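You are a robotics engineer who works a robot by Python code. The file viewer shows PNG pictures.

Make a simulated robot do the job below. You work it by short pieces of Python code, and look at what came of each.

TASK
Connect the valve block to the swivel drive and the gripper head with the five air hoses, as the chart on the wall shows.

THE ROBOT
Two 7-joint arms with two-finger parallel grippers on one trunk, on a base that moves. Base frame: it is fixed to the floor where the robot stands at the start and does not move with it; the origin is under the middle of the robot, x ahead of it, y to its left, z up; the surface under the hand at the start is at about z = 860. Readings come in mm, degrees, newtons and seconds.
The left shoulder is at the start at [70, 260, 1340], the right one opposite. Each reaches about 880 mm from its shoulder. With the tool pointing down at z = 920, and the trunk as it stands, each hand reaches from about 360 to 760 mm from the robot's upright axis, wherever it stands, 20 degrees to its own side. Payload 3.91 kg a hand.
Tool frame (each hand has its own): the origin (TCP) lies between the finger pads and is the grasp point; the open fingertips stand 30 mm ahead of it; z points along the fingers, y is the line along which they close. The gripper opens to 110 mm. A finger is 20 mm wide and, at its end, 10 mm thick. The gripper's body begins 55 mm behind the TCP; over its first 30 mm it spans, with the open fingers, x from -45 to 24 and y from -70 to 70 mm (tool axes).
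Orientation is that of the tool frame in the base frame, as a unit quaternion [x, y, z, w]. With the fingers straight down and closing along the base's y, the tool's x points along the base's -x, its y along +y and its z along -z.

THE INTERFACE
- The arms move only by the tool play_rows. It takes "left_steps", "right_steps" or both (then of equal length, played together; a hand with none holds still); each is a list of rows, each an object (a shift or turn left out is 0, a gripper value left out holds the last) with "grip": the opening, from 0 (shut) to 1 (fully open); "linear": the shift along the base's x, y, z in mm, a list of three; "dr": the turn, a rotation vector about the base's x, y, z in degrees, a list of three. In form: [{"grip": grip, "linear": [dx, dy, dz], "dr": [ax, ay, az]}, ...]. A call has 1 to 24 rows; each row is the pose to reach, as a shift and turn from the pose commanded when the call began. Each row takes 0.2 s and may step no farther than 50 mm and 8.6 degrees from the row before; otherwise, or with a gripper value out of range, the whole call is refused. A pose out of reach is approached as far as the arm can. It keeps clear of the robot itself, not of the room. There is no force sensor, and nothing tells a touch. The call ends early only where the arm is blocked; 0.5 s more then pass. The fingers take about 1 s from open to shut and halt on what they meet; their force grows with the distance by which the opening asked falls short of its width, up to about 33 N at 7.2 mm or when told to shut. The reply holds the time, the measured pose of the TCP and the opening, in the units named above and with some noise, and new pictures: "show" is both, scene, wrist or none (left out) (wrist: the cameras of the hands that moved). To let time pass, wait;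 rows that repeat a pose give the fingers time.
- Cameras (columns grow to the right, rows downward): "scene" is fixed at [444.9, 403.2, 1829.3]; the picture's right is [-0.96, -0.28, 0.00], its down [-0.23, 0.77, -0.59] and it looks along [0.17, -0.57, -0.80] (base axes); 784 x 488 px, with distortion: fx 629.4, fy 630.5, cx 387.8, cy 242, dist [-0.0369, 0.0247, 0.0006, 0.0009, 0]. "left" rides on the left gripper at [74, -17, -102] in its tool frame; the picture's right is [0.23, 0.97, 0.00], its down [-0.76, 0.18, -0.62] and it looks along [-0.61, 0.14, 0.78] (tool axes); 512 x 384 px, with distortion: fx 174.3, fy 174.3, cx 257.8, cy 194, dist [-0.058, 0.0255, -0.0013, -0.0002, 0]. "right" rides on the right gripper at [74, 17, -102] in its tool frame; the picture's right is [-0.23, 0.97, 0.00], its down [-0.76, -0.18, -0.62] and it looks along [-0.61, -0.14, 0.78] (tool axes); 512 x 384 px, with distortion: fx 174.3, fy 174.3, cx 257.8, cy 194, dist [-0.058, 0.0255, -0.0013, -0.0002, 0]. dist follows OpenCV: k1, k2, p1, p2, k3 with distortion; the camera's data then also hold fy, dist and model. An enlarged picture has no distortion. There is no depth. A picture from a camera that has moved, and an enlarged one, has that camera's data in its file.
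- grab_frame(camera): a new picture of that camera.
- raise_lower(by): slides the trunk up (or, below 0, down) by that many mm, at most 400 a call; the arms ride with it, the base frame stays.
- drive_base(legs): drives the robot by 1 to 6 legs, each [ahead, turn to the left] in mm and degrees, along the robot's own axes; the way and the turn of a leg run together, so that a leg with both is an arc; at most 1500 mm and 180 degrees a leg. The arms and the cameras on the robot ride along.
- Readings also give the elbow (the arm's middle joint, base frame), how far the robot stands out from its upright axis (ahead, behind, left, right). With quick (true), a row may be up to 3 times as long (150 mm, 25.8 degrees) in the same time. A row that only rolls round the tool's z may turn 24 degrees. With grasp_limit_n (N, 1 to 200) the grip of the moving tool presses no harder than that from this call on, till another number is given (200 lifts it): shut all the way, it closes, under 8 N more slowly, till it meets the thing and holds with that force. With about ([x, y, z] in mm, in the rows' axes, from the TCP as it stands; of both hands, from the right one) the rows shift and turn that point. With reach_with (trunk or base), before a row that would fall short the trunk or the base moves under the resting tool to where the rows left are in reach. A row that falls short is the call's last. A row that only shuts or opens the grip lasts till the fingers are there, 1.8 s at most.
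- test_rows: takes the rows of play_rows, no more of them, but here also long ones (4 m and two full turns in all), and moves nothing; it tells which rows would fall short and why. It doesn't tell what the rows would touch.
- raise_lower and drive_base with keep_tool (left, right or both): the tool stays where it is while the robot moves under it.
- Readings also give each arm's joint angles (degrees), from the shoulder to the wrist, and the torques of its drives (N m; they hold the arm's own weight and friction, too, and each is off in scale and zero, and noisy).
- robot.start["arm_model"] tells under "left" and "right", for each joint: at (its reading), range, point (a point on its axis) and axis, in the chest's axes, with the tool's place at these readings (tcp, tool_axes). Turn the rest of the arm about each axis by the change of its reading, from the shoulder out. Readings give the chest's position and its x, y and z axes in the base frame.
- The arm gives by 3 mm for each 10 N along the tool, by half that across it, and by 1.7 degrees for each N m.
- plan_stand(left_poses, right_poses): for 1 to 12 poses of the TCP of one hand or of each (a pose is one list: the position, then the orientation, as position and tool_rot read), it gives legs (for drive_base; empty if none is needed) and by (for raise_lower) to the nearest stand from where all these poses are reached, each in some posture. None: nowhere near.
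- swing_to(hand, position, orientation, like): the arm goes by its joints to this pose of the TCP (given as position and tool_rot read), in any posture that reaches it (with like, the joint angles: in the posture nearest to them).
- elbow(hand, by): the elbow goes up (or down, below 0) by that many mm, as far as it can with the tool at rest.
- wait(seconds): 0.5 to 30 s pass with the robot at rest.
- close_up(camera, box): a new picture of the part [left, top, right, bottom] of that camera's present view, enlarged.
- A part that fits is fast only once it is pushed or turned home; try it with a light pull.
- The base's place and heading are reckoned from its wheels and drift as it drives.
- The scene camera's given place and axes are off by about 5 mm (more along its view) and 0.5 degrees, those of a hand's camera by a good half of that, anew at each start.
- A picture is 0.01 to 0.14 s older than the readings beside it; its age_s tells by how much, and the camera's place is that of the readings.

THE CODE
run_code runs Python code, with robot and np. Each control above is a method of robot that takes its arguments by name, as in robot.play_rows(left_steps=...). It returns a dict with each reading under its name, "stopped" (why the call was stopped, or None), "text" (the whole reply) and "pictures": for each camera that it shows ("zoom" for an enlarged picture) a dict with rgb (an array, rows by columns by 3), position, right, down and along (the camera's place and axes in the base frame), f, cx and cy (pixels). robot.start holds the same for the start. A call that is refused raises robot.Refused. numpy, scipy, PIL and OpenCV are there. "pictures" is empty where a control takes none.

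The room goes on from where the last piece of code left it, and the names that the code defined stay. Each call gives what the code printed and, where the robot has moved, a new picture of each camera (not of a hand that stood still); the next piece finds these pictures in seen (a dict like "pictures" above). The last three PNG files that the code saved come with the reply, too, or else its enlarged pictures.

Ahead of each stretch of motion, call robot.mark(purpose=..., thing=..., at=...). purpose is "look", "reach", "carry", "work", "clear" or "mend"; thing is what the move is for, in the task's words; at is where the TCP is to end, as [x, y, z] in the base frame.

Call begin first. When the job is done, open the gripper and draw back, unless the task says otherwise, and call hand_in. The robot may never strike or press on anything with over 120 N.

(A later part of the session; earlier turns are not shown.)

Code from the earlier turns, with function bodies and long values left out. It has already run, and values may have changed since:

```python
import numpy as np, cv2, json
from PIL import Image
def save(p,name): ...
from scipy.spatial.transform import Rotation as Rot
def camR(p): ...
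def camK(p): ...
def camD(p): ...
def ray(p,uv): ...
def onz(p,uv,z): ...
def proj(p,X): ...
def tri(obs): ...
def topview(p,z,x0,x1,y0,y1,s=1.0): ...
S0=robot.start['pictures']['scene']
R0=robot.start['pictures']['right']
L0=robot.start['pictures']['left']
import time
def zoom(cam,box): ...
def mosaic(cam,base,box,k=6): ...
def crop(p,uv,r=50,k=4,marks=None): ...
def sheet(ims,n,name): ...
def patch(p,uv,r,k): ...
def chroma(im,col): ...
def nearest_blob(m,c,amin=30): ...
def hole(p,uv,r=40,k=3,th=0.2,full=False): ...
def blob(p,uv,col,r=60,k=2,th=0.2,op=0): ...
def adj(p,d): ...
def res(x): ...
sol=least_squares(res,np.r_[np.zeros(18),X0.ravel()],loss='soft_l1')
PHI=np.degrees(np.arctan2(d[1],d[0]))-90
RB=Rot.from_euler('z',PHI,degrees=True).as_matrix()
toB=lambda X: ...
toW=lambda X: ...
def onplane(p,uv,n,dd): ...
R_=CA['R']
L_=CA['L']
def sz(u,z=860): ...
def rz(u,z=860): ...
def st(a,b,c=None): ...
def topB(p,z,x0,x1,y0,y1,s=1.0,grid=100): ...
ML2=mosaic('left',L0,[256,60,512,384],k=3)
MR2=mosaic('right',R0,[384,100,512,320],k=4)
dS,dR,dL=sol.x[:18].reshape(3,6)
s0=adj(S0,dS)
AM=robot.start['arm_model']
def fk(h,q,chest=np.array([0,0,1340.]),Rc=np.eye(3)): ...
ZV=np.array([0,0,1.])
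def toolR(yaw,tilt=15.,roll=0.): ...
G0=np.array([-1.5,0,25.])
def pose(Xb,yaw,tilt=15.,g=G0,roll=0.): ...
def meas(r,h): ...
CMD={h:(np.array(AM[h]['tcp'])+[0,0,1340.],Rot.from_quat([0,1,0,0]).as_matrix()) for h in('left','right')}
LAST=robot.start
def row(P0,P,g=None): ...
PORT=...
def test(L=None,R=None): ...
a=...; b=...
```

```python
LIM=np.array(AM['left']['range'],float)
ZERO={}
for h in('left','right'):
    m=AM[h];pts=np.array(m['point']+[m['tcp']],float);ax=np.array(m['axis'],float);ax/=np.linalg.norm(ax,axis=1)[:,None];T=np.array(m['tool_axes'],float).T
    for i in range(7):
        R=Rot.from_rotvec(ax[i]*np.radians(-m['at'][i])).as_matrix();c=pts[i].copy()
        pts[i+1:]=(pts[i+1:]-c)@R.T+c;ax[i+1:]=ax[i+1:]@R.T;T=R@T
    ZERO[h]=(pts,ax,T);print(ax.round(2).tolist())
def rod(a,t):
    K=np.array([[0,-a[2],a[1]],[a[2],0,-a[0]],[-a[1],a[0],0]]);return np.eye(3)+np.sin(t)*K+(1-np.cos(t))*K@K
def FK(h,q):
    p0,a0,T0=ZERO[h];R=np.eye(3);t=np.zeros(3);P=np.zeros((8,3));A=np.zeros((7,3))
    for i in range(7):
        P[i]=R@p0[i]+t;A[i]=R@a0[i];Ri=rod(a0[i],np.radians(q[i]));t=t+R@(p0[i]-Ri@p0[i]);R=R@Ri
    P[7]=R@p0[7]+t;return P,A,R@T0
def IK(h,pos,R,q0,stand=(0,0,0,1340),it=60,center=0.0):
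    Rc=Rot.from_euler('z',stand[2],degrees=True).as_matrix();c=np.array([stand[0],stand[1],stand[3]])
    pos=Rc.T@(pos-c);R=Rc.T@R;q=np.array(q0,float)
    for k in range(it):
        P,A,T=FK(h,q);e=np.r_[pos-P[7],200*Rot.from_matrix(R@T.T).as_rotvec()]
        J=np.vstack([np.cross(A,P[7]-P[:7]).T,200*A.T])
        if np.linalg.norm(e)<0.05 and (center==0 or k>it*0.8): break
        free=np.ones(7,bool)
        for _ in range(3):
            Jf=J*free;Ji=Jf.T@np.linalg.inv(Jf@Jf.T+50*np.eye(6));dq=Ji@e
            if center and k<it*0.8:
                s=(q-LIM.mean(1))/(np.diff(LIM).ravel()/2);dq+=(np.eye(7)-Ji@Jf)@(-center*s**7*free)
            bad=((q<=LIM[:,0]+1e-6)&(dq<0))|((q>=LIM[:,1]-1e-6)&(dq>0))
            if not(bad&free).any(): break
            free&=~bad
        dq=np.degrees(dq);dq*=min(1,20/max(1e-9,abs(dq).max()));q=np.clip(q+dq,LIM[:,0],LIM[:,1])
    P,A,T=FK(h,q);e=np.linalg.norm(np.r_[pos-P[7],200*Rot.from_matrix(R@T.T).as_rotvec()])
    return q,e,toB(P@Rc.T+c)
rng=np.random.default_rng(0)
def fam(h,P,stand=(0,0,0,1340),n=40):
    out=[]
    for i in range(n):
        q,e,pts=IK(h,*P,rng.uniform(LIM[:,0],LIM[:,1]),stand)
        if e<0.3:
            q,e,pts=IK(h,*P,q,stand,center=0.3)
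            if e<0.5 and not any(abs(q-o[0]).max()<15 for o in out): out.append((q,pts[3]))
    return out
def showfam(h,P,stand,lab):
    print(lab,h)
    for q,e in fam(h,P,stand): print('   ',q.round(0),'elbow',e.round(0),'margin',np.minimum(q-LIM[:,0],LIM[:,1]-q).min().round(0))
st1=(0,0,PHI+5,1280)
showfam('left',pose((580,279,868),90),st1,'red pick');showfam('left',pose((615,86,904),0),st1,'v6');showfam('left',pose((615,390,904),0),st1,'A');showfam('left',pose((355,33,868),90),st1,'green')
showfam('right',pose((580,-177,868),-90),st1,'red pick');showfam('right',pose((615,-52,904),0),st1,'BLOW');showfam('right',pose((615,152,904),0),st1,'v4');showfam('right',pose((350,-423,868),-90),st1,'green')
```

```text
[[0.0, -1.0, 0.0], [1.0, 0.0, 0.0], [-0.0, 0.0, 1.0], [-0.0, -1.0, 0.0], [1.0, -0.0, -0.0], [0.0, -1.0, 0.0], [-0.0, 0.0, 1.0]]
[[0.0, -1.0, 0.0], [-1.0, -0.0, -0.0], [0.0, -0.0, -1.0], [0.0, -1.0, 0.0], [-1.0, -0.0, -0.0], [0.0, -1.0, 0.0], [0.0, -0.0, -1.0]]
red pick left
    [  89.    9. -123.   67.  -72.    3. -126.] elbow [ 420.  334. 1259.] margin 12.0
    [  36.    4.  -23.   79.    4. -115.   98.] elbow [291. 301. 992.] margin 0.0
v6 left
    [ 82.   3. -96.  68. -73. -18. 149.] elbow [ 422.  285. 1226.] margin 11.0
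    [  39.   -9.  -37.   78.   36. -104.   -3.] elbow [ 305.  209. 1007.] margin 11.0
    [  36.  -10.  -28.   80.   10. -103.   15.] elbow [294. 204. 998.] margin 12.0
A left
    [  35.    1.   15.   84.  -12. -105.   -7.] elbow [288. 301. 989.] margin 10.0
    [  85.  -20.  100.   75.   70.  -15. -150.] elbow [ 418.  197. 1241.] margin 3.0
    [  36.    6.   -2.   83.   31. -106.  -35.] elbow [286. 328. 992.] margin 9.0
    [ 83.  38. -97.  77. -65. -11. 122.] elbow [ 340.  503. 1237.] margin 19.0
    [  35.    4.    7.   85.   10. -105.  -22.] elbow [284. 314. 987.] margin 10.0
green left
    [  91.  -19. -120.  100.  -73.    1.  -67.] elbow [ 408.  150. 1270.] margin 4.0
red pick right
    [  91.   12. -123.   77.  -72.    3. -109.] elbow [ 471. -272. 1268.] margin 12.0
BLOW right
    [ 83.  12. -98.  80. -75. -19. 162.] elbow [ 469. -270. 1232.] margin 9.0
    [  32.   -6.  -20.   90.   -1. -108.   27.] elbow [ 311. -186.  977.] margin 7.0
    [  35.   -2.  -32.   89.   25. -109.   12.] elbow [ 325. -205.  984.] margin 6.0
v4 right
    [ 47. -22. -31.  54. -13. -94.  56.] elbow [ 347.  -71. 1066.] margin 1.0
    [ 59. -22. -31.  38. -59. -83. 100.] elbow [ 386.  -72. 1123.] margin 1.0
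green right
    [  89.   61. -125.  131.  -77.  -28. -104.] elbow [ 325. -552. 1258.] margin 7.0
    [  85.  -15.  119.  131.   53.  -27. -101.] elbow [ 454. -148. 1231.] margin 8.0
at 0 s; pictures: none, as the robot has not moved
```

```python
def margin(q): return np.minimum(q-LIM[:,0],LIM[:,1]-q)
def down(h,P,stand,j7=0):
    best=None
    for q0 in([20,15,-10,75,0,-90,j7],[0,10,-40,90,20,-85,j7],[20,40,-40,70,-20,-70,j7]):
        q,e,pts=IK(h,*P,q0,stand,it=50,center=0.3)
        if e<1 and(best is None or margin(q).min()>margin(best[0]).min()): best=(q,pts)
    return best
def standB(u,v,beta,z):
    w=toW([u,v,0]);return (w[0],w[1],PHI+beta,z)
JOBS={'red':((580,279),(580,-177),'v6','BLOW'),'green':((355,33),(350,-423),'v5','LIFT'),'black':((453,158),(458,-298),'A','v4'),'yellow':((622,-173),(625,-630),'B','v2'),'blue':((600,-173),(600,-600),'v1','VAC')}
def scan(stand,which,verbose=False,tilt=15):
    for n in which:
        l,r,a,b=JOBS[n];s=n+': '
        for h,P,j in(('left',pose((*l,868),90,tilt),90),('left',pose((618,PORT[a],904),0,tilt),0),('left',pose((590,PORT[a],1030),0,tilt),0),('right',pose((*r,868),-90,tilt),90),('right',pose((618,PORT[b],904),0,tilt),0),('right',pose((590,PORT[b],1030),0,tilt),0)):
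            x=down(h,P,stand,j)
            s+=' | '+('none' if x is None else 'm%d j%d q4=%d'%(margin(x[0]).min(),margin(x[0]).argmin()+1,x[0][3]))
            if verbose and x: print(n,h,x[0].round(0),x[1][3].round(0))
        print(s)
for st in[(0,0,23,1340),(0,0,5,1340),(0,0,5,1400),(60,0,0,1400),(100,0,0,1400),(100,0,0,1340)]:
    print(st);scan(standB(*st),JOBS)
```

```text
(0, 0, 23, 1340)
red:  | m7 j2 q4=35 | none | none | none | m9 j6 q4=102 | none
green:  | none | m1 j2 q4=36 | none | m6 j6 q4=129 | m9 j6 q4=105 | none
black:  | m4 j6 q4=75 | m19 j2 q4=41 | m9 j6 q4=72 | none | m16 j6 q4=75 | none
yellow:  | none | m16 j2 q4=44 | m8 j6 q4=74 | m34 j6 q4=45 | m12 j2 q4=59 | m1 j6 q4=77
blue:  | none | m10 j2 q4=47 | m7 j6 q4=76 | m23 j6 q4=61 | m10 j6 q4=98 | none
(0, 0, 5, 1340)
red:  | m9 j6 q4=71 | m12 j2 q4=72 | none | m3 j6 q4=79 | m16 j6 q4=82 | none
green:  | none | m14 j2 q4=76 | none | m1 j6 q4=123 | m15 j6 q4=86 | none
black:  | none | m19 j6 q4=74 | none | none | m1 j2 q4=41 | m0 j2 q4=66
yellow:  | none | m19 j6 q4=79 | none | m32 j4 q4=34 | none | none
blue:  | none | m18 j6 q4=81 | none | m29 j6 q4=48 | m15 j2 q4=77 | none
(0, 0, 5, 1400)
red:  | m20 j6 q4=59 | m15 j2 q4=62 | m7 j6 q4=87 | m13 j6 q4=69 | m19 j2 q4=74 | m3 j6 q4=95
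green:  | m0 j6 q4=89 | m17 j2 q4=65 | m6 j6 q4=89 | m13 j6 q4=114 | m21 j2 q4=78 | m2 j6 q4=99
black:  | m6 j6 q4=86 | m31 j2 q4=64 | m6 j6 q4=91 | m7 j6 q4=100 | none | m1 j2 q4=62
yellow:  | none | m28 j2 q4=67 | m5 j6 q4=93 | none | none | none
blue:  | none | m23 j2 q4=71 | m5 j6 q4=95 | m37 j4 q4=39 | m17 j2 q4=68 | m5 j6 q4=90
(60, 0, 0, 1400)
red:  | m11 j6 q4=83 | m20 j2 q4=85 | none | m10 j6 q4=78 | m18 j2 q4=82 | m0 j6 q4=102
green:  | none | m21 j2 q4=87 | none | m14 j6 q4=119 | m20 j2 q4=86 | none
black:  | m1 j6 q4=101 | m21 j6 q4=89 | none | m6 j6 q4=107 | none | none
yellow:  | none | m21 j6 q4=91 | none | m36 j4 q4=38 | none | none
blue:  | none | m21 j6 q4=93 | none | m34 j6 q4=51 | m15 j2 q4=77 | m1 j6 q4=97
(100, 0, 0, 1400)
red:  | m8 j6 q4=92 | m19 j6 q4=94 | none | m6 j6 q4=87 | m20 j6 q4=90 | none
green:  | none | m19 j6 q4=96 | none | m16 j6 q4=123 | m19 j6 q4=94 | none
black:  | m0 j6 q4=107 | m19 j6 q4=97 | none | m6 j6 q4=113 | m1 j2 q4=54 | m1 j2 q4=77
yellow:  | none | m19 j6 q4=99 | none | m37 j6 q4=49 | none | none
blue:  | none | m19 j6 q4=101 | none | m29 j6 q4=63 | m18 j2 q4=85 | none
(100, 0, 0, 1340)
red:  | none | m9 j6 q4=101 | none | none | m9 j6 q4=98 | none
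green:  | none | m9 j6 q4=104 | none | m4 j6 q4=133 | m9 j6 q4=102 | none
black:  | none | m8 j6 q4=105 | none | none | m0 j2 q4=65 | none
yellow:  | none | m8 j6 q4=107 | none | m23 j6 q4=60 | none | none
blue:  | none | m8 j6 q4=109 | none | m16 j6 q4=76 | m11 j6 q4=93 | none
at 0 s; pictures: none, as the robot has not moved
```

```python
import itertools
def down1(h,P,stand,j7=0):
    q,e,pts=IK(h,*P,[15,15,-20,75,10,-90,j7],stand,it=40,center=0.3)
    return (q,pts) if e<1 else None
def mg(h,P,stand,j):
    x=down1(h,P,stand,j)
    if x is None: return -9
    m=margin(x[0]);m[3]=min(m[3],x[0][3]-25);return int(m.min())
def table(stand,tilt):
    o=[]
    for n in('red','green','black','yellow'):
        l,r,a,b=JOBS[n]
        o+=[mg('left',pose((*l,868),90,tilt),stand,90),mg('right',pose((*r,868),-90,tilt),stand,90),mg('left',pose((618,PORT[a],904),0,tilt),stand,0),mg('right',pose((618,PORT[b],904),0,tilt),stand,0)]
    return o
t=time.time()
for u,v,b in itertools.product((0,50,100),(0,30),(-10,0,8,15,23)):
    if u==0 and v: continue
    print((u,v,b),table(standB(u,v,b,1410),18))
print(time.time()-t)
```

```text
(0, 0, -10) [14, 10, 24, 8, -9, 13, 25, 11, 2, 11, 27, -9, -9, -9, 25, -9]
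(0, 0, 0) [18, 18, 17, 15, 0, 14, 18, 17, 5, 9, 25, -9, -9, -9, 24, -9]
(0, 0, 8) [21, 13, 11, 21, 1, 15, 13, 23, 7, 8, 23, 4, -9, -9, 22, -9]
(0, 0, 15) [10, 10, 6, 26, 4, 17, 9, 26, 11, 8, 20, 11, -9, 5, 19, 0]
(0, 0, 23) [-9, 8, -9, 24, 5, 19, 0, 24, 9, 9, 11, 17, -9, 14, 14, 11]
(50, 0, -10) [10, 15, 24, 11, -9, 13, 24, 13, 0, 8, 23, -9, -9, -9, 22, -9]
(50, 0, 0) [13, 11, 20, 18, -9, 15, 21, 21, 2, 7, 23, -9, -9, 6, 22, -9]
(50, 0, 8) [17, 8, 14, 24, -9, 17, 16, 24, 4, 7, 22, 7, -9, 20, 21, -9]
(50, 0, 15) [19, 6, 9, 22, 0, 20, 11, 23, 6, 8, 20, 13, -9, 27, 18, 5]
(50, 0, 23) [10, 5, 3, 21, 3, 22, 6, 21, 9, 9, 17, 20, -9, 31, 15, 12]
(50, 30, -10) [9, 17, 24, 13, -9, 15, 24, 15, 0, 10, 22, -9, -9, -9, 22, -9]
(50, 30, 0) [12, 12, 18, 20, -9, 17, 20, 22, 1, 8, 22, 3, -9, -9, 22, -9]
(50, 30, 8) [16, 9, 12, 24, 0, 19, 14, 24, 4, 8, 21, 10, -9, 11, 20, 2]
(50, 30, 15) [16, 7, 7, 22, 1, 21, 9, 23, 6, 9, 19, 16, -9, 19, 18, 9]
(50, 30, 23) [7, 6, 1, 21, 4, 24, 4, 22, 10, 11, 16, 23, -9, 23, 14, 16]
(100, 0, -10) [8, 11, 21, 14, -9, 15, 21, 17, 0, 6, 19, -9, -9, 12, 19, -9]
(100, 0, 0) [9, 7, 23, 23, -9, 17, 23, 23, 0, 6, 20, 2, -9, 28, 20, -9]
(100, 0, 8) [12, 5, 18, 21, -9, 20, 20, 21, 1, 7, 20, 9, -9, 33, 20, 0]
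(100, 0, 15) [15, 3, 13, 20, -9, 19, 15, 20, 3, 8, 18, 15, -9, 32, 18, 7]
(100, 0, 23) [16, 3, 7, 19, 0, 19, 9, 20, 5, 11, 16, 20, -9, 32, 15, 14]
(100, 30, -10) [6, 11, 21, 16, -9, 16, 21, 19, -9, 8, 19, -9, -9, 0, 20, -9]
(100, 30, 0) [8, 7, 23, 23, -9, 19, 23, 23, 0, 8, 20, 6, -9, 21, 21, -9]
(100, 30, 8) [11, 5, 16, 21, -9, 22, 18, 22, 1, 9, 19, 12, -9, 30, 20, 4]
(100, 30, 15) [14, 4, 11, 20, -9, 21, 13, 21, 2, 10, 18, 19, -9, 34, 18, 10]
(100, 30, 23) [14, 4, 5, 20, 1, 17, 7, 21, 5, 13, 16, 19, -9, 35, 15, 18]
11.735293626785278
at 0 s; pictures: none, as the robot has not moved
```

```python
st=(30,-2,-8,1410)
def ptsB(h,q,stand):
    Rc=Rot.from_euler('z',stand[2],degrees=True).as_matrix();c=np.array([stand[0],stand[1],stand[3]])
    P,A,T=FK(h,q);return toB(P@Rc.T+c),RB.T@Rc@T
for z in(868,900,930,960,1000):
    for h,xy,y in(('left',(580,279),90),('right',(580,-177),-90)):
        x=down1(h,pose((*xy,z),y,18),st,90);print(z,h,None if x is None else (x[0].round(0),x[1][3].round(0)))
SW={}
for h,P in(('left',pose((530,270,1060),60,35)),('right',pose((530,-230,1060),-50,40))):
    x=down1(h,P,st,60);print(h,x[0].round(0));SW[h]=(P,x[0])
    q0=np.array(robot.start[h+'_joint angles'])
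    for s in np.linspace(0,1,11):
        p,T=ptsB(h,q0+(x[0]-q0)*s,st);print('  ',round(s,1),'elbow',p[3].round(0),'wrist',p[5].round(0),'tcp',p[7].round(0))
for u in(0,30,60,100):
    print(u,[(b,mg('left',pose((622,-173,868),90,18),standB(u,10,b,z),90)) for b in(-45,-35,-25,-15) for z in(1410,1350)])
```

```text
868 left (array([ 38.,  -7., -37.,  49.,  11., -90.,  97.]), array([ 283.,  281., 1129.]))
868 right (array([  17.,   15.,  -25.,   85.,   20., -107.,  105.]), array([ 317., -269., 1066.]))
900 left (array([ 37.,  -6., -39.,  56.,  14., -96.,  95.]), array([ 281.,  289., 1127.]))
900 right (array([  18.,   16.,  -23.,   91.,   15., -112.,  108.]), array([ 320., -274., 1068.]))
930 left (array([  38.,   -5.,  -39.,   62.,   15., -102.,   94.]), array([ 283.,  297., 1129.]))
930 right None
960 left (array([  39.,   -4.,  -39.,   67.,   14., -107.,   94.]), array([ 286.,  304., 1133.]))
960 right None
1000 left (array([  41.,   -3.,  -38.,   72.,   11., -113.,   96.]), array([ 293.,  310., 1140.]))
1000 right None
Traceback (most recent call last):
  File "code15", line 11, in <module>
    x=down1(h,P,st,60);print(h,x[0].round(0));SW[h]=(P,x[0])
                               ~^^^
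TypeError: 'NoneType' object is not subscriptable
at 0 s; pictures: none, as the robot has not moved
```

```python
def famscan(h,P,stand):
    """closed form: sweep joint 7, return all postures (limits ignored)"""
    Rc=Rot.from_euler('z',stand[2],degrees=True).as_matrix();c=np.array([stand[0],stand[1],stand[3]])
    pos=Rc.T@(P[0]-c);R=Rc.T@P[1];p0,a0,T0=ZERO[h];sg=1 if h=='left' else -1
    sh=p0[1];w=pos-190*R[:,2];Rw=R@T0.T;out=[]
    a_=p0[3]-p0[1];b_=p0[4]-p0[3]
    for q7 in np.arange(-172,172.1,4):
        R6=Rw@rod(a0[6],-np.radians(q7))
        for q6 in np.arange(-115,115.1,5):
            R5=R6@rod(a0[5],-np.radians(q6));p5=w-R5@(p0[5]-p0[4]);d=p5-sh;D=np.linalg.norm(d)
            # elbow angle
            A=np.hypot(a_[0],a_[2]);B=np.hypot(b_[0],b_[2]);cs=(D*D-A*A-B*B)/(2*A*B)
            if abs(cs)>1: prev=None;continue
            q4=np.arccos(cs)+np.arctan2(a_[0],-a_[2])-np.arctan2(b_[0],-b_[2])
            R4=rod(a0[3],q4);dl=R4.T@(a_+R4@b_);dw=R5.T@d
            f=dl[0]-dw[0]
            if q6>-115 and prev is not None and prev[0]*f<0:
                q5=np.arctan2(dl[2],dl[1])-np.arctan2(dw[2],dw[1]);q5=(q5+np.pi)%(2*np.pi)-np.pi
                R3=R5@rod(np.array([1.,0,0]),-q5)@R4.T
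                e=Rot.from_matrix(R3).as_euler('YXZ',degrees=True)
                for e_ in(e,np.array([e[0]+180,180-e[1],e[2]+180])):
                    e_=(e_+180)%360-180
                    q=np.array([-e_[0],sg*e_[1],sg*e_[2],np.degrees(q4),sg*np.degrees(q5),q6,q7])
                    if margin(q).min()>-6:
                        q,er,pts=IK(h,*P,q,stand,it=15)
                        if er<0.5: out.append((q,pts))
            prev=(f,)
    return out
def best(h,P,stand,dn=True):
    o=[x for x in famscan(h,P,stand) if (not dn or x[0][5]<-40)]
    return max(o,key=lambda x:margin(x[0]).min()) if o else None
for z in(868,960,1040):
    print(z)
    for q,p in famscan('right',pose((580,-177,z),-90,18),st)[::2]: print('  ',q.round(0),p[3].round(0),margin(q).min().round())
```

```text
868
   [  61.   27.  -92.   72.  -84.  -28. -116.] [ 497. -282. 1239.] 0.0
   [  68.   26. -107.   75.  -76.  -20. -112.] [ 512. -272. 1267.] 8.0
   [  79.   20. -133.   79.  -60.   -6. -101.] [ 532. -234. 1319.] 14.0
   [  83.   15. -145.   81.  -51.   -1.  -95.] [ 537. -207. 1341.] 2.0
   [ 82. -23. 141.  85.  22.   9. -49.] [ 467.   -6. 1338.] 0.0
   [  27.   19.  -50.   76.   71. -113.   71.] [ 366. -271. 1093.] 2.0
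   [  25.   18.  -45.   79.   63. -111.   77.] [ 356. -273. 1087.] 4.0
   [  21.   18.  -38.   82.   48. -109.   87.] [ 340. -275. 1078.] 6.0
   [  20.   17.  -33.   83.   37. -108.   94.] [ 330. -274. 1073.] 7.0
   [  18.   16.  -28.   85.   26. -107.  101.] [ 321. -271. 1068.] 8.0
   [  17.   14.  -22.   86.   14. -107.  108.] [ 314. -267. 1064.] 8.0
   [  16.   13.  -17.   86.    1. -106.  116.] [ 308. -260. 1061.] 9.0
   [  15.   11.  -12.   86.  -11. -106.  124.] [ 305. -252. 1059.] 9.0
   [  16.    9.   -7.   85.  -23. -107.  131.] [ 304. -242. 1058.] 8.0
   [  16.    7.   -2.   84.  -35. -108.  139.] [ 306. -232. 1058.] 7.0
   [  17.    5.    2.   82.  -45. -108.  146.] [ 309. -222. 1059.] 7.0
   [  19.    3.    8.   79.  -60. -111.  155.] [ 317. -206. 1063.] 4.0
   [  21.    1.   12.   77.  -70. -112.  161.] [ 323. -196. 1067.] 3.0
960
   [  83.   28. -116.   91.  -78.  -10.  -99.] [ 535. -281. 1355.] 6.0
   [  94.   20. -141.   95.  -58.   -0.  -92.] [ 543. -235. 1414.] 6.0
1040
   [  93.   30. -115.  100.  -84.   -4.  -95.] [ 537. -294. 1413.] 0.0
   [ 108.   18. -147.  104.  -55.    7.  -87.] [ 533. -229. 1499.] 0.0
at 0 s; pictures: none, as the robot has not moved
```

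```python
def lean(R,rho):
    """fingers lean toward the wall by rho"""
    return Rot.from_rotvec(toW([0,-1,0])*np.radians(rho)).as_matrix()@R
def pose(Xb,yaw,tilt=18.,rho=0.,g=None):
    R=lean(toolR(yaw,tilt),rho);return toW(np.array(Xb,float))-R@(G0 if g is None else g),R
st=(0,-2,-9,1425)
print(table(st,18))
SW={}
for h,P in(('left',pose((520,260,1080),90,18,35)),('right',pose((520,-200,1080),-90,18,45))):
    x=best(h,P,st);print(h,x[0].round(0));SW[h]=(P,x[0])
    q0=np.array(robot.start[h+'_joint angles'])
    for s in np.linspace(0,1,11):
        p,T=ptsB(h,q0+(x[0]-q0)*s,st);print('  ',round(s,1),'elbow',p[3].round(0),'wrist',p[5].round(0),'tcp',p[7].round(0))
```

```text
[8, 13, 7, 24, 6, 19, 10, 26, 13, 10, 21, 10, -9, -4, 20, -9]
left [  34.   16.  -52.  111.    3. -104.  129.]
   0.0 elbow [ 288.  272. 1678.] wrist [ 314.   40. 1516.] tcp [ 314.   40. 1326.]
   0.1 elbow [ 324.  295. 1630.] wrist [ 322.   36. 1500.] tcp [ 324.  -26. 1321.]
   0.2 elbow [ 350.  316. 1575.] wrist [ 331.   36. 1487.] tcp [ 340.  -81. 1337.]
   0.3 elbow [ 367.  334. 1516.] wrist [ 343.   40. 1474.] tcp [ 369. -115. 1368.]
   0.4 elbow [ 374.  351. 1454.] wrist [ 356.   49. 1459.] tcp [ 415. -121. 1398.]
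   0.5 elbow [ 370.  365. 1391.] wrist [ 372.   64. 1440.] tcp [ 471.  -96. 1412.]
   0.6 elbow [ 356.  376. 1329.] wrist [ 387.   82. 1415.] tcp [ 528.  -44. 1399.]
   0.7 elbow [ 331.  385. 1269.] wrist [ 401.  106. 1383.] tcp [ 571.   27. 1354.]
   0.8 elbow [ 296.  391. 1215.] wrist [ 409.  132. 1344.] tcp [ 587.  107. 1281.]
   0.9 elbow [ 253.  396. 1168.] wrist [ 411.  161. 1298.] tcp [ 566.  185. 1191.]
   1.0 elbow [ 203.  398. 1128.] wrist [ 403.  192. 1247.] tcp [ 507.  251. 1099.]
Traceback (most recent call last):
  File "code17", line 11, in <module>
    x=best(h,P,st);print(h,x[0].round(0));SW[h]=(P,x[0])
                           ~^^^
TypeError: 'NoneType' object is not subscriptable
at 0 s; pictures: none, as the robot has not moved
```

```python
for X,y,t,rho in[((560,-190,1050),-90,18,45),((560,-190,1050),-60,18,35),((560,-190,1050),-70,10,40),((540,-200,1030),-70,18,40),((560,-180,1000),-90,18,30),((570,-180,950),-90,18,12),((580,-177,915),-90,18,0)]:
    x=best('right',pose(X,y,t,rho),st);print(X,y,t,rho,None if x is None else x[0].round(0))
for X,y,t,rho in[((550,270,1040),80,18,25),((570,275,980),90,18,10),((580,279,915),90,18,0)]:
    x=best('left',pose(X,y,t,rho),st);print(X,y,t,rho,None if x is None else x[0].round(0))
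h='right';P=pose((550,-200,1040),-70,18,40);x=best(h,P,st);SW[h]=(P,x[0])
q0=np.array(robot.start[h+'_joint angles'])
for s in np.linspace(0,1,11):
    p,T=ptsB(h,q0+(x[0]-q0)*s,st);print('  ',round(s,1),'elbow',p[3].round(0),'wrist',p[5].round(0),'tcp',p[7].round(0))
```

```text
(560, -190, 1050) -90 18 45 [  56.   45. -103.  124.   34. -108.  163.]
(560, -190, 1050) -60 18 35 [  28.   43.  -58.  125.   -1. -104.  136.]
(560, -190, 1050) -70 10 40 [  8.  26. -16. 127. -39. -98. 147.]
(540, -200, 1030) -70 18 40 [  37.   47.  -78.  125.    0. -104.  160.]
(560, -180, 1000) -90 18 30 [  20.   31.  -43.  114.    5. -106.  144.]
(570, -180, 950) -90 18 12 [  17.   17.  -23.   99.    0. -109.  124.]
(580, -177, 915) -90 18 0 [  22.   11.  -17.   83.   -1. -110.  116.]
(550, 270, 1040) 80 18 25 [  32.   10.  -43.   99.   -2. -100.  112.]
(570, 275, 980) 90 18 10 [  36.    0.  -36.   75.    1. -101.  108.]
(580, 279, 915) 90 18 0 [ 48.  -5. -31.  40. -39. -87. 140.]
   0.0 elbow [ 281. -499. 1656.] wrist [ 460. -337. 1527.] tcp [ 459. -337. 1337.]
   0.1 elbow [ 265. -538. 1614.] wrist [ 457. -375. 1490.] tcp [ 493. -355. 1304.]
   0.2 elbow [ 254. -567. 1566.] wrist [ 454. -400. 1446.] tcp [ 523. -366. 1272.]
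   0.3 elbow [ 249. -587. 1513.] wrist [ 450. -410. 1397.] tcp [ 550. -371. 1240.]
   0.4 elbow [ 249. -596. 1457.] wrist [ 447. -404. 1348.] tcp [ 571. -368. 1208.]
   0.5 elbow [ 256. -595. 1402.] wrist [ 445. -383. 1301.] tcp [ 585. -357. 1175.]
   0.6 elbow [ 269. -583. 1349.] wrist [ 443. -349. 1259.] tcp [ 592. -338. 1143.]
   0.7 elbow [ 287. -560. 1300.] wrist [ 438. -303. 1226.] tcp [ 591. -309. 1113.]
   0.8 elbow [ 309. -529. 1259.] wrist [ 431. -250. 1202.] tcp [ 580. -273. 1087.]
   0.9 elbow [ 333. -490. 1226.] wrist [ 419. -193. 1188.] tcp [ 561. -233. 1067.]
   1.0 elbow [ 358. -444. 1201.] wrist [ 401. -136. 1181.] tcp [ 533. -191. 1056.]
at 0 s; pictures: none, as the robot has not moved
```

```python
def q_of(R): return Rot.from_matrix(R).as_quat().tolist()
def status(r):
    global LAST
    LAST=r
    print('t',r['time_s'],'stopped',r['stopped'],'base',r.get('robot x, y, heading'),'chest',r.get('chest position'))
    for h in('left','right'):
        if h+'_position' not in r: continue
        p,R=meas(r,h)
        print(' ',h,'tcpB',toB(p).round(1),'err',toB(p-CMD[h][0]).round(2),toB(Rot.from_matrix(R@CMD[h][1].T).as_rotvec(degrees=True)).round(2),'w',r[h+'_gripper_width'],'q',np.round(r[h+'_joint angles']).astype(int).tolist(),'elb',toB(r[h+'_elbow']).round(0))
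PL=pose((550,270,1040),80,18,25);PR=pose((560,-190,1040),-65,14,38)
xl=best('left',PL,st);xr=best('right',PR,st);print(xl[0].round(),xr[0].round())
robot.mark(purpose='reach',thing='red hose',at=pose((580,279,868),90)[0].round(1).tolist())
r=robot.drive_base(legs=[[0,-9]]);status(r)
r=robot.raise_lower(by=85);status(r)
r=robot.swing_to(hand='left',position=PL[0].tolist(),orientation=q_of(PL[1]),like=xl[0].tolist());CMD['left']=PL;status(r);print(r['text'])
```

```text
[  32.   10.  -43.   99.   -2. -100.  112.] [ 27.  45. -59. 125.   1. -99. 141.]
t 1.6 stopped None base [-1.7, 2.1, -9.0] chest [-1.2, -2.5, 1340.1]
  left tcpB [ 314.3   41.4 1240.4] err [ 10.99 -48.91  -0.6 ] [ 0.11  0.05 -8.83] w 110.1 q [133, -5, -98, 120, -56, 31, -138] elb [ 288.  274. 1593.]
  right tcpB [ 460.3 -335.  1251.4] err [-45.3  -75.99  -0.9 ] [ 0.11  0.05 -8.83] w 110.0 q [-12, 128, 20, 128, -67, 30, 146] elb [ 282. -496. 1571.]
t 3.2 stopped None base [-1.7, 2.1, -9.0] chest [0.1, -0.7, 1425.0]
  left tcpB [ 314.6   42.5 1325.9] err [ 11.28 -47.81  84.9 ] [ 0.06  0.15 -8.72] w 110.1 q [133, -5, -97, 120, -56, 30, -138] elb [ 285.  274. 1677.]
  right tcpB [ 462.2 -334.3 1336.3] err [-43.46 -75.21  84.  ] [ 0.    0.   -8.83] w 110.0 q [-12, 128, 19, 128, -67, 30, 146] elb [ 282. -495. 1653.]
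t 8.9 stopped None base [-1.7, 2.1, -9.0] chest [-0.3, -0.5, 1424.8]
  left tcpB [ 538.4  260.4 1061.9] err [-0.33 -0.56  1.44] [-0.15 -0.37 -0.02] w 110.1 q [32, 10, -43, 99, -3, -100, 113] elb [ 205.  364. 1120.]
  right tcpB [ 461.8 -334.2 1336.8] err [-43.81 -75.14  84.5 ] [ 0.    0.   -8.83] w 110.0 q [-12, 128, 19, 128, -67, 30, 146] elb [ 282. -495. 1653.]
time_s: 8.9
left_position: [597.4, 28.1, 1061.9]
left_tool_rot: [-0.486, 0.826, -0.098, 0.268]
left_gripper_width: 110.1
left_joint angles: [31.9, 9.5, -43.3, 98.9, -2.7, -99.7, 112.6]
left_joint torques: [21.07, -1.69, 6.27, 5.38, 0.35, 0.14, -0.05]
left_elbow: [331.0, 254.0, 1119.8]
right_position: [293.5, -488.7, 1336.8]
right_tool_rot: [0.077, 0.997, 0.0, 0.0]
right_gripper_width: 110.0
right_joint angles: [-12.4, 128.4, 19.4, 128.4, -67.0, 30.5, 145.7]
right_joint torques: [8.46, 13.01, 6.58, -4.53, -0.04, 0.02, -0.04]
right_elbow: [64.8, -565.6, 1653.3]
trunk travel left (down, up): [-935.0, 5.0]
robot x, y, heading: [-1.7, 2.1, -9.0]
stands out: [657.0, 284.0, 372.0, 634.0]
chest position: [-0.3, -0.5, 1424.8]
chest axes: [[0.9883, -0.1528, -0.0002], [0.1528, 0.9883, 0.0001], [0.0002, -0.0002, 1.0]]
at 9 s; pictures: scene, right, left
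```

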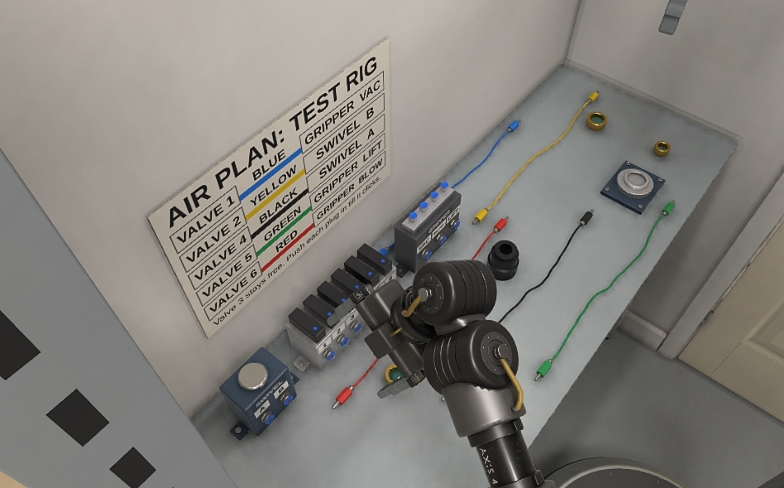

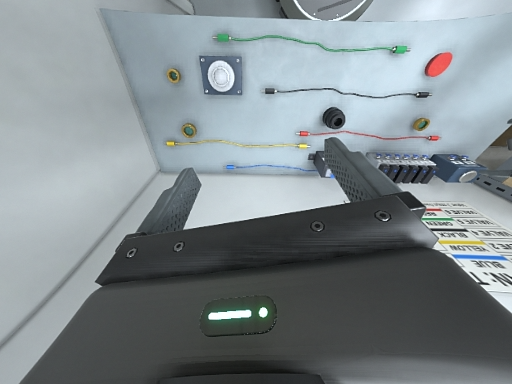

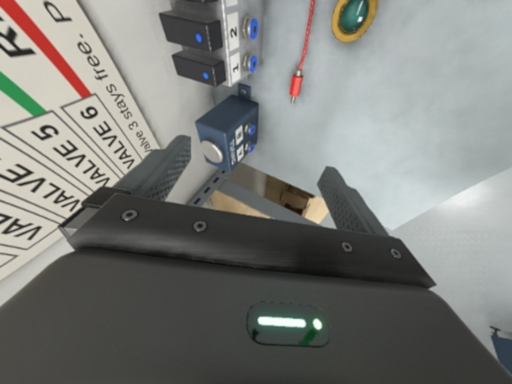

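```python
VIEWS=[]
def fullmos(cam,box,k=6):
    base=robot.grab_frame(camera=cam)['pictures'][cam];return mosaic(cam,base,box,k),base
m,b=fullmos('left',[180,0,385,175]);V1L=dict(h='left',pic=m,read=LAST,cmd=CMD['left']);save(m,'a.png')
m,b=fullmos('right',[150,20,490,195]);V1R=dict(h='right',pic=m,read=LAST,cmd=None);save(m,'b.png')
for V in(V1L,V1R):
    p,R=meas(V['read'],V['h']);print(R.T@(V['pic']['position']-p),(R.T@camR(V['pic'])).round(4).T.tolist())
robot.mark(purpose='reach',thing='red hose',at=pose((580,-177,868),-90)[0].round(1).tolist())
r=robot.swing_to(hand='right',position=PR[0].tolist(),orientation=q_of(PR[1]),like=xr[0].tolist());CMD['right']=PR;status(r)
```

```text
[  73.49  -16.65 -101.07] [[0.2244, 0.9745, -0.0032], [-0.7625, 0.1735, -0.6233], [-0.6069, 0.1423, 0.7819]]
[  74.55   20.6  -100.7 ] [[-0.2276, 0.9737, -0.0007], [-0.7612, -0.1784, -0.6235], [-0.6072, -0.1414, 0.7819]]
Traceback (most recent call last):
  File "code20", line 10, in <module>
    r=robot.swing_to(hand='right',position=PR[0].tolist(),orientation=q_of(PR[1]),like=xr[0].tolist());CMD['right']=PR;status(r)
Refused: it found no way there; nothing moved
at 9 s; pictures: scene, a.png
```

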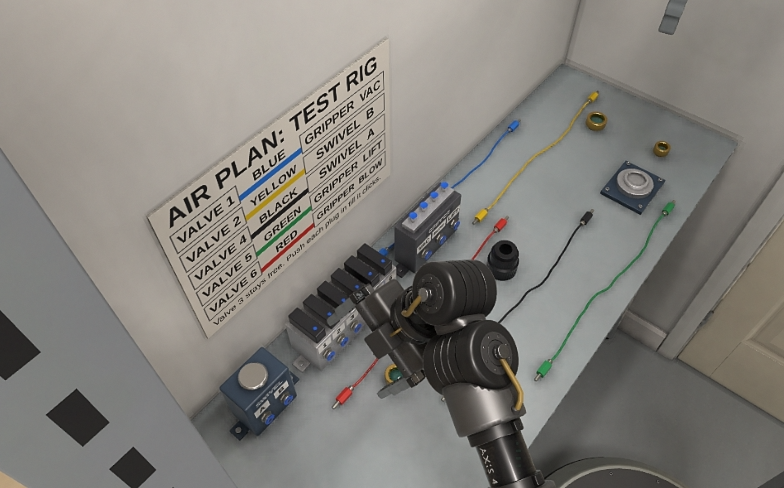

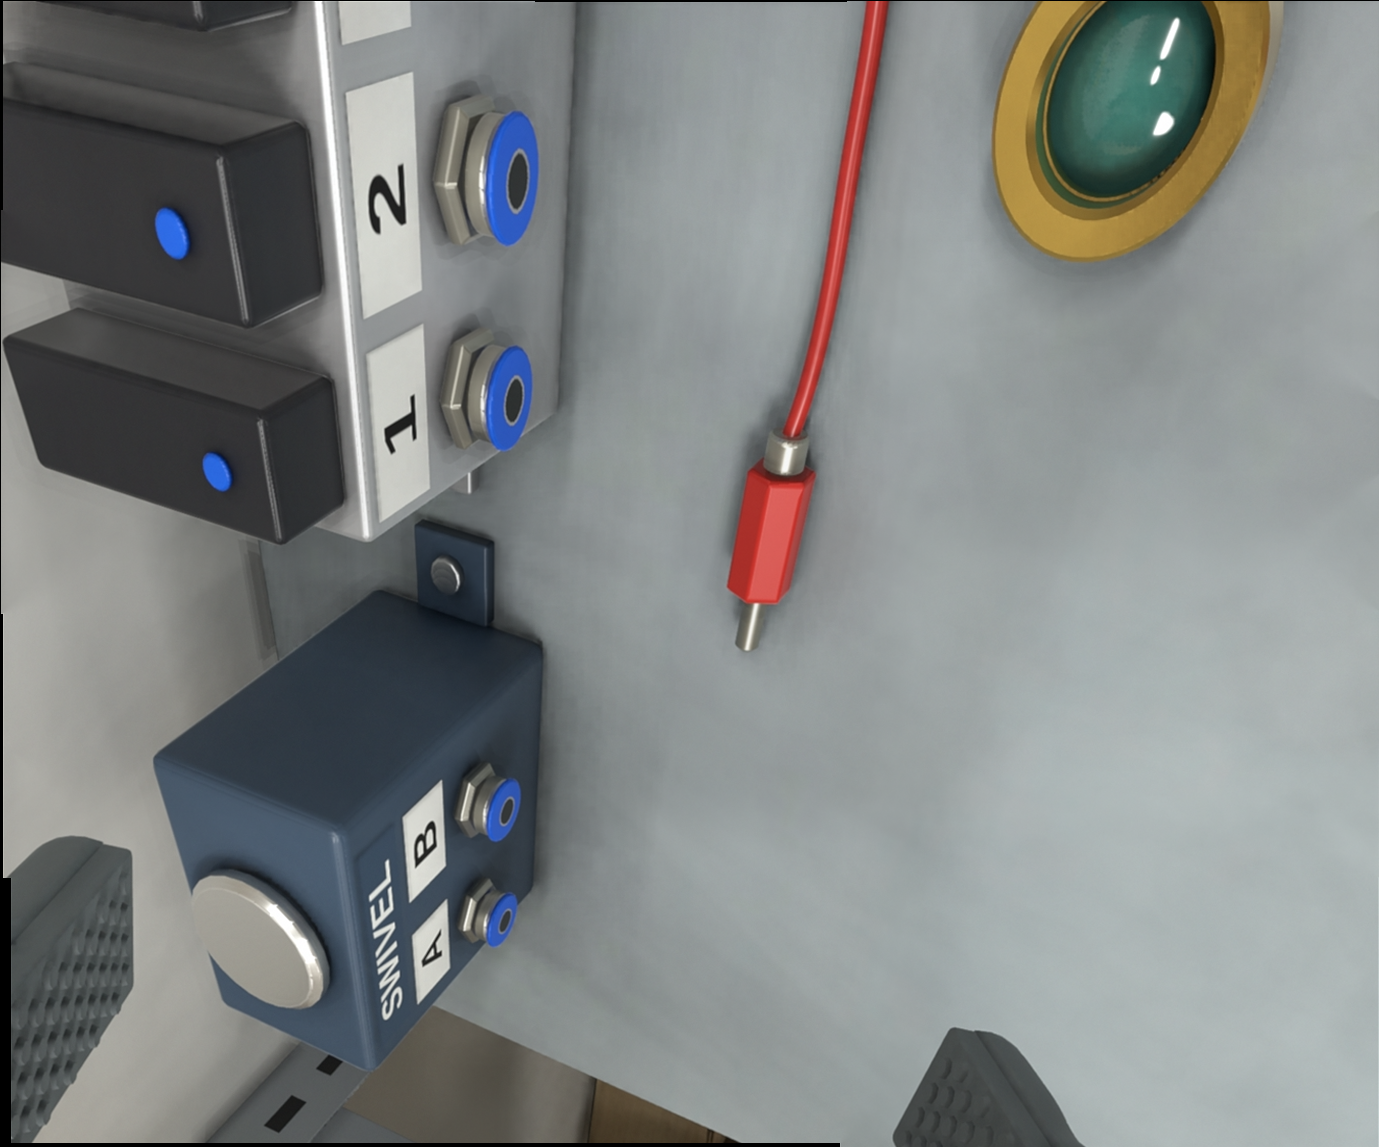

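```python
CMD['right']=meas(LAST,'right')
for P in(PR,pose((570,-190,1000),-70,18,28),pose((580,-230,1040),-45,25,25),pose((580,-230,1060),0,40,0)):
    x=best('right',P,st);print(None if x is None else x[0].round(),test(R=[P]))
    print(robot.plan_stand(right_poses=[P[0].tolist()+q_of(P[1])])['text'])
q0=np.array(LAST['right_joint angles']);print(q0)
for s in np.linspace(0,1,11):
    p,T=ptsB('right',q0+(xr[0]-q0)*s,st);print('  ',round(s,1),'elbow',p[3].round(0),'wrist',p[5].round(0),'tcp',p[7].round(0))
```

```text
[ 27.  45. -59. 125.   1. -99. 141.] right hand would fall short: row 1 (row 1: joint 2, 7 at its end (1 is at the shoulder); short by 249.0 mm and 71.0 degrees; another posture of the arm reaches the last pose; with reach_with the robot looks for a place from which the rows are in reach)
legs: []
by: 0.0
[  20.   35.  -46.  115.    4. -102.  128.] right hand would fall short: row 1 (row 1: joint 2, 7 at its end (1 is at the shoulder); short by 285.0 mm and 74.0 degrees; another posture of the arm reaches the last pose; with reach_with the robot looks for a place from which the rows are in reach)
legs: []
by: 0.0
[ 23.  46. -52. 122.   1. -99. 113.] right hand would fall short: row 1 (row 1: joint 2, 7 at its end (1 is at the shoulder); short by 225.0 mm and 54.0 degrees; another posture of the arm reaches the last pose; with reach_with the robot looks for a place from which the rows are in reach)
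legs: []
by: 0.0
[  6.  27. -22. 126.  55. -91. -11.] right hand would fall short: row 1 (row 1: joint 1, 2, 7 at its end (1 is at the shoulder); short by 19.0 mm and 3.0 degrees; another posture of the arm reaches the last pose; with reach_with the robot looks for a place from which the rows are in reach)
legs: []
by: 0.0
[-12.4 128.4  19.4 128.4 -67.   30.5 145.7]
   0.0 elbow [ 281. -498. 1656.] wrist [ 460. -337. 1527.] tcp [ 460. -337. 1337.]
   0.1 elbow [ 268. -537. 1614.] wrist [ 459. -372. 1491.] tcp [ 494. -350. 1306.]
   0.2 elbow [ 258. -567. 1564.] wrist [ 457. -395. 1448.] tcp [ 526. -356. 1276.]
   0.3 elbow [ 252. -587. 1510.] wrist [ 454. -405. 1402.] tcp [ 554. -358. 1247.]
   0.4 elbow [ 252. -596. 1454.] wrist [ 452. -400. 1354.] tcp [ 577. -355. 1218.]
   0.5 elbow [ 256. -595. 1397.] wrist [ 451. -381. 1309.] tcp [ 593. -346. 1189.]
   0.6 elbow [ 265. -582. 1342.] wrist [ 449. -350. 1268.] tcp [ 602. -329. 1158.]
   0.7 elbow [ 279. -560. 1291.] wrist [ 445. -307. 1235.] tcp [ 602. -304. 1127.]
   0.8 elbow [ 295. -529. 1245.] wrist [ 439. -256. 1211.] tcp [ 592. -270. 1099.]
   0.9 elbow [ 314. -489. 1207.] wrist [ 429. -200. 1196.] tcp [ 572. -229. 1074.]
   1.0 elbow [ 334. -442. 1178.] wrist [ 414. -142. 1190.] tcp [ 543. -183. 1057.]
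at 9 s; pictures: scene
```

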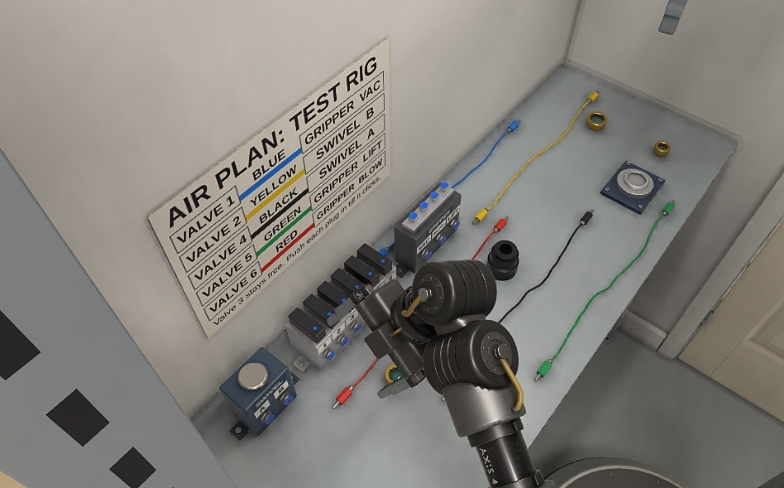

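```python
cands=[pose((570,-190,1000),-70,18,28),pose((580,-230,1040),-45,25,25),pose((580,-200,1060),-30,25,25),pose((560,-170,1100),-30,35,30)]
for P in cands:
    x=best('right',P,st)
    if x is None: continue
    try:
        r=robot.swing_to(hand='right',position=P[0].tolist(),orientation=q_of(P[1]),like=x[0].tolist());CMD['right']=P;print('went',x[0].round());status(r);break
    except robot.Refused as e: print('refused',x[0].round(),e)
```

```text
refused [  20.   35.  -46.  115.    4. -102.  128.] it found no way there; nothing moved
went [ 23.  46. -52. 122.   1. -99. 113.]
t 12.6 stopped None base [-1.7, 2.1, -9.0] chest [-0.3, -0.6, 1425.2]
  left tcpB [ 538.8  260.4 1061.9] err [ 0.12 -0.58  1.44] [ 0.   -0.4  -0.25] w 110.1 q [32, 10, -43, 99, -3, -100, 113] elb [ 209.  363. 1119.]
  right tcpB [ 563.7 -222.6 1057. ] err [ 0.65 -1.06  0.6 ] [-0.15  0.07 -0.14] w 110.0 q [24, 46, -52, 122, 3, -99, 113] elb [ 319. -452. 1177.]
at 13 s; pictures: scene, right
```

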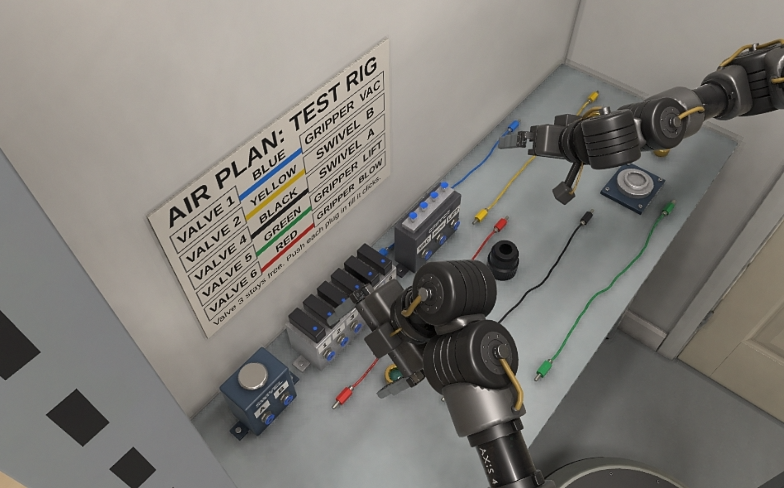

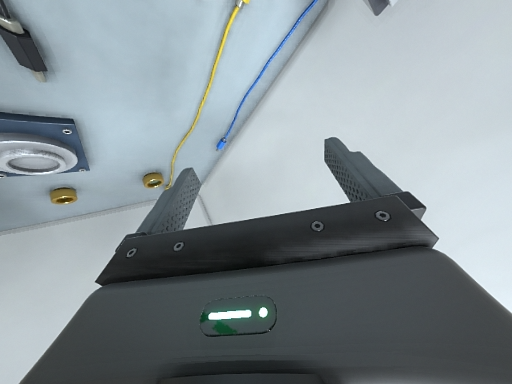

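```python
m,b=fullmos('right',[0,0,340,215]);V2R=dict(h='right',pic=m,read=LAST,cmd=CMD['right']);save(m,'a.png')
def drawbox(im,p,P,box,col=(255,0,255)):
    c=np.array(list(itertools.product(box[0],box[1],box[2])),float);uv=proj(p,c@P[1].T+P[0])
    for i in range(8):
        for j in range(i):
            if bin(i^j).count('1')==1: cv2.line(im,tuple(uv[i].round().astype(int)),tuple(uv[j].round().astype(int)),col,1,cv2.LINE_AA)
def szoom(box):
    return adj(zoom('scene',box),dS)
ims=[]
for h,box in(('right',[485,105,665,217]),('left',[305,270,505,395])):
    z=szoom(box);im=z['rgb'].copy();P=meas(LAST,h)
    drawbox(im,z,P,[(-45,24),(-70,70),(-85,-55)]);drawbox(im,z,P,[(-10,10),(55,65),(0,30)]);drawbox(im,z,P,[(-10,10),(-55,-65),(0,30)])
    ims.append(cv2.resize(im,None,fx=1.6,fy=1.6,interpolation=cv2.INTER_CUBIC))
sheet(ims,1,'b.png')
```

```text
at 13 s; pictures: b.png
```

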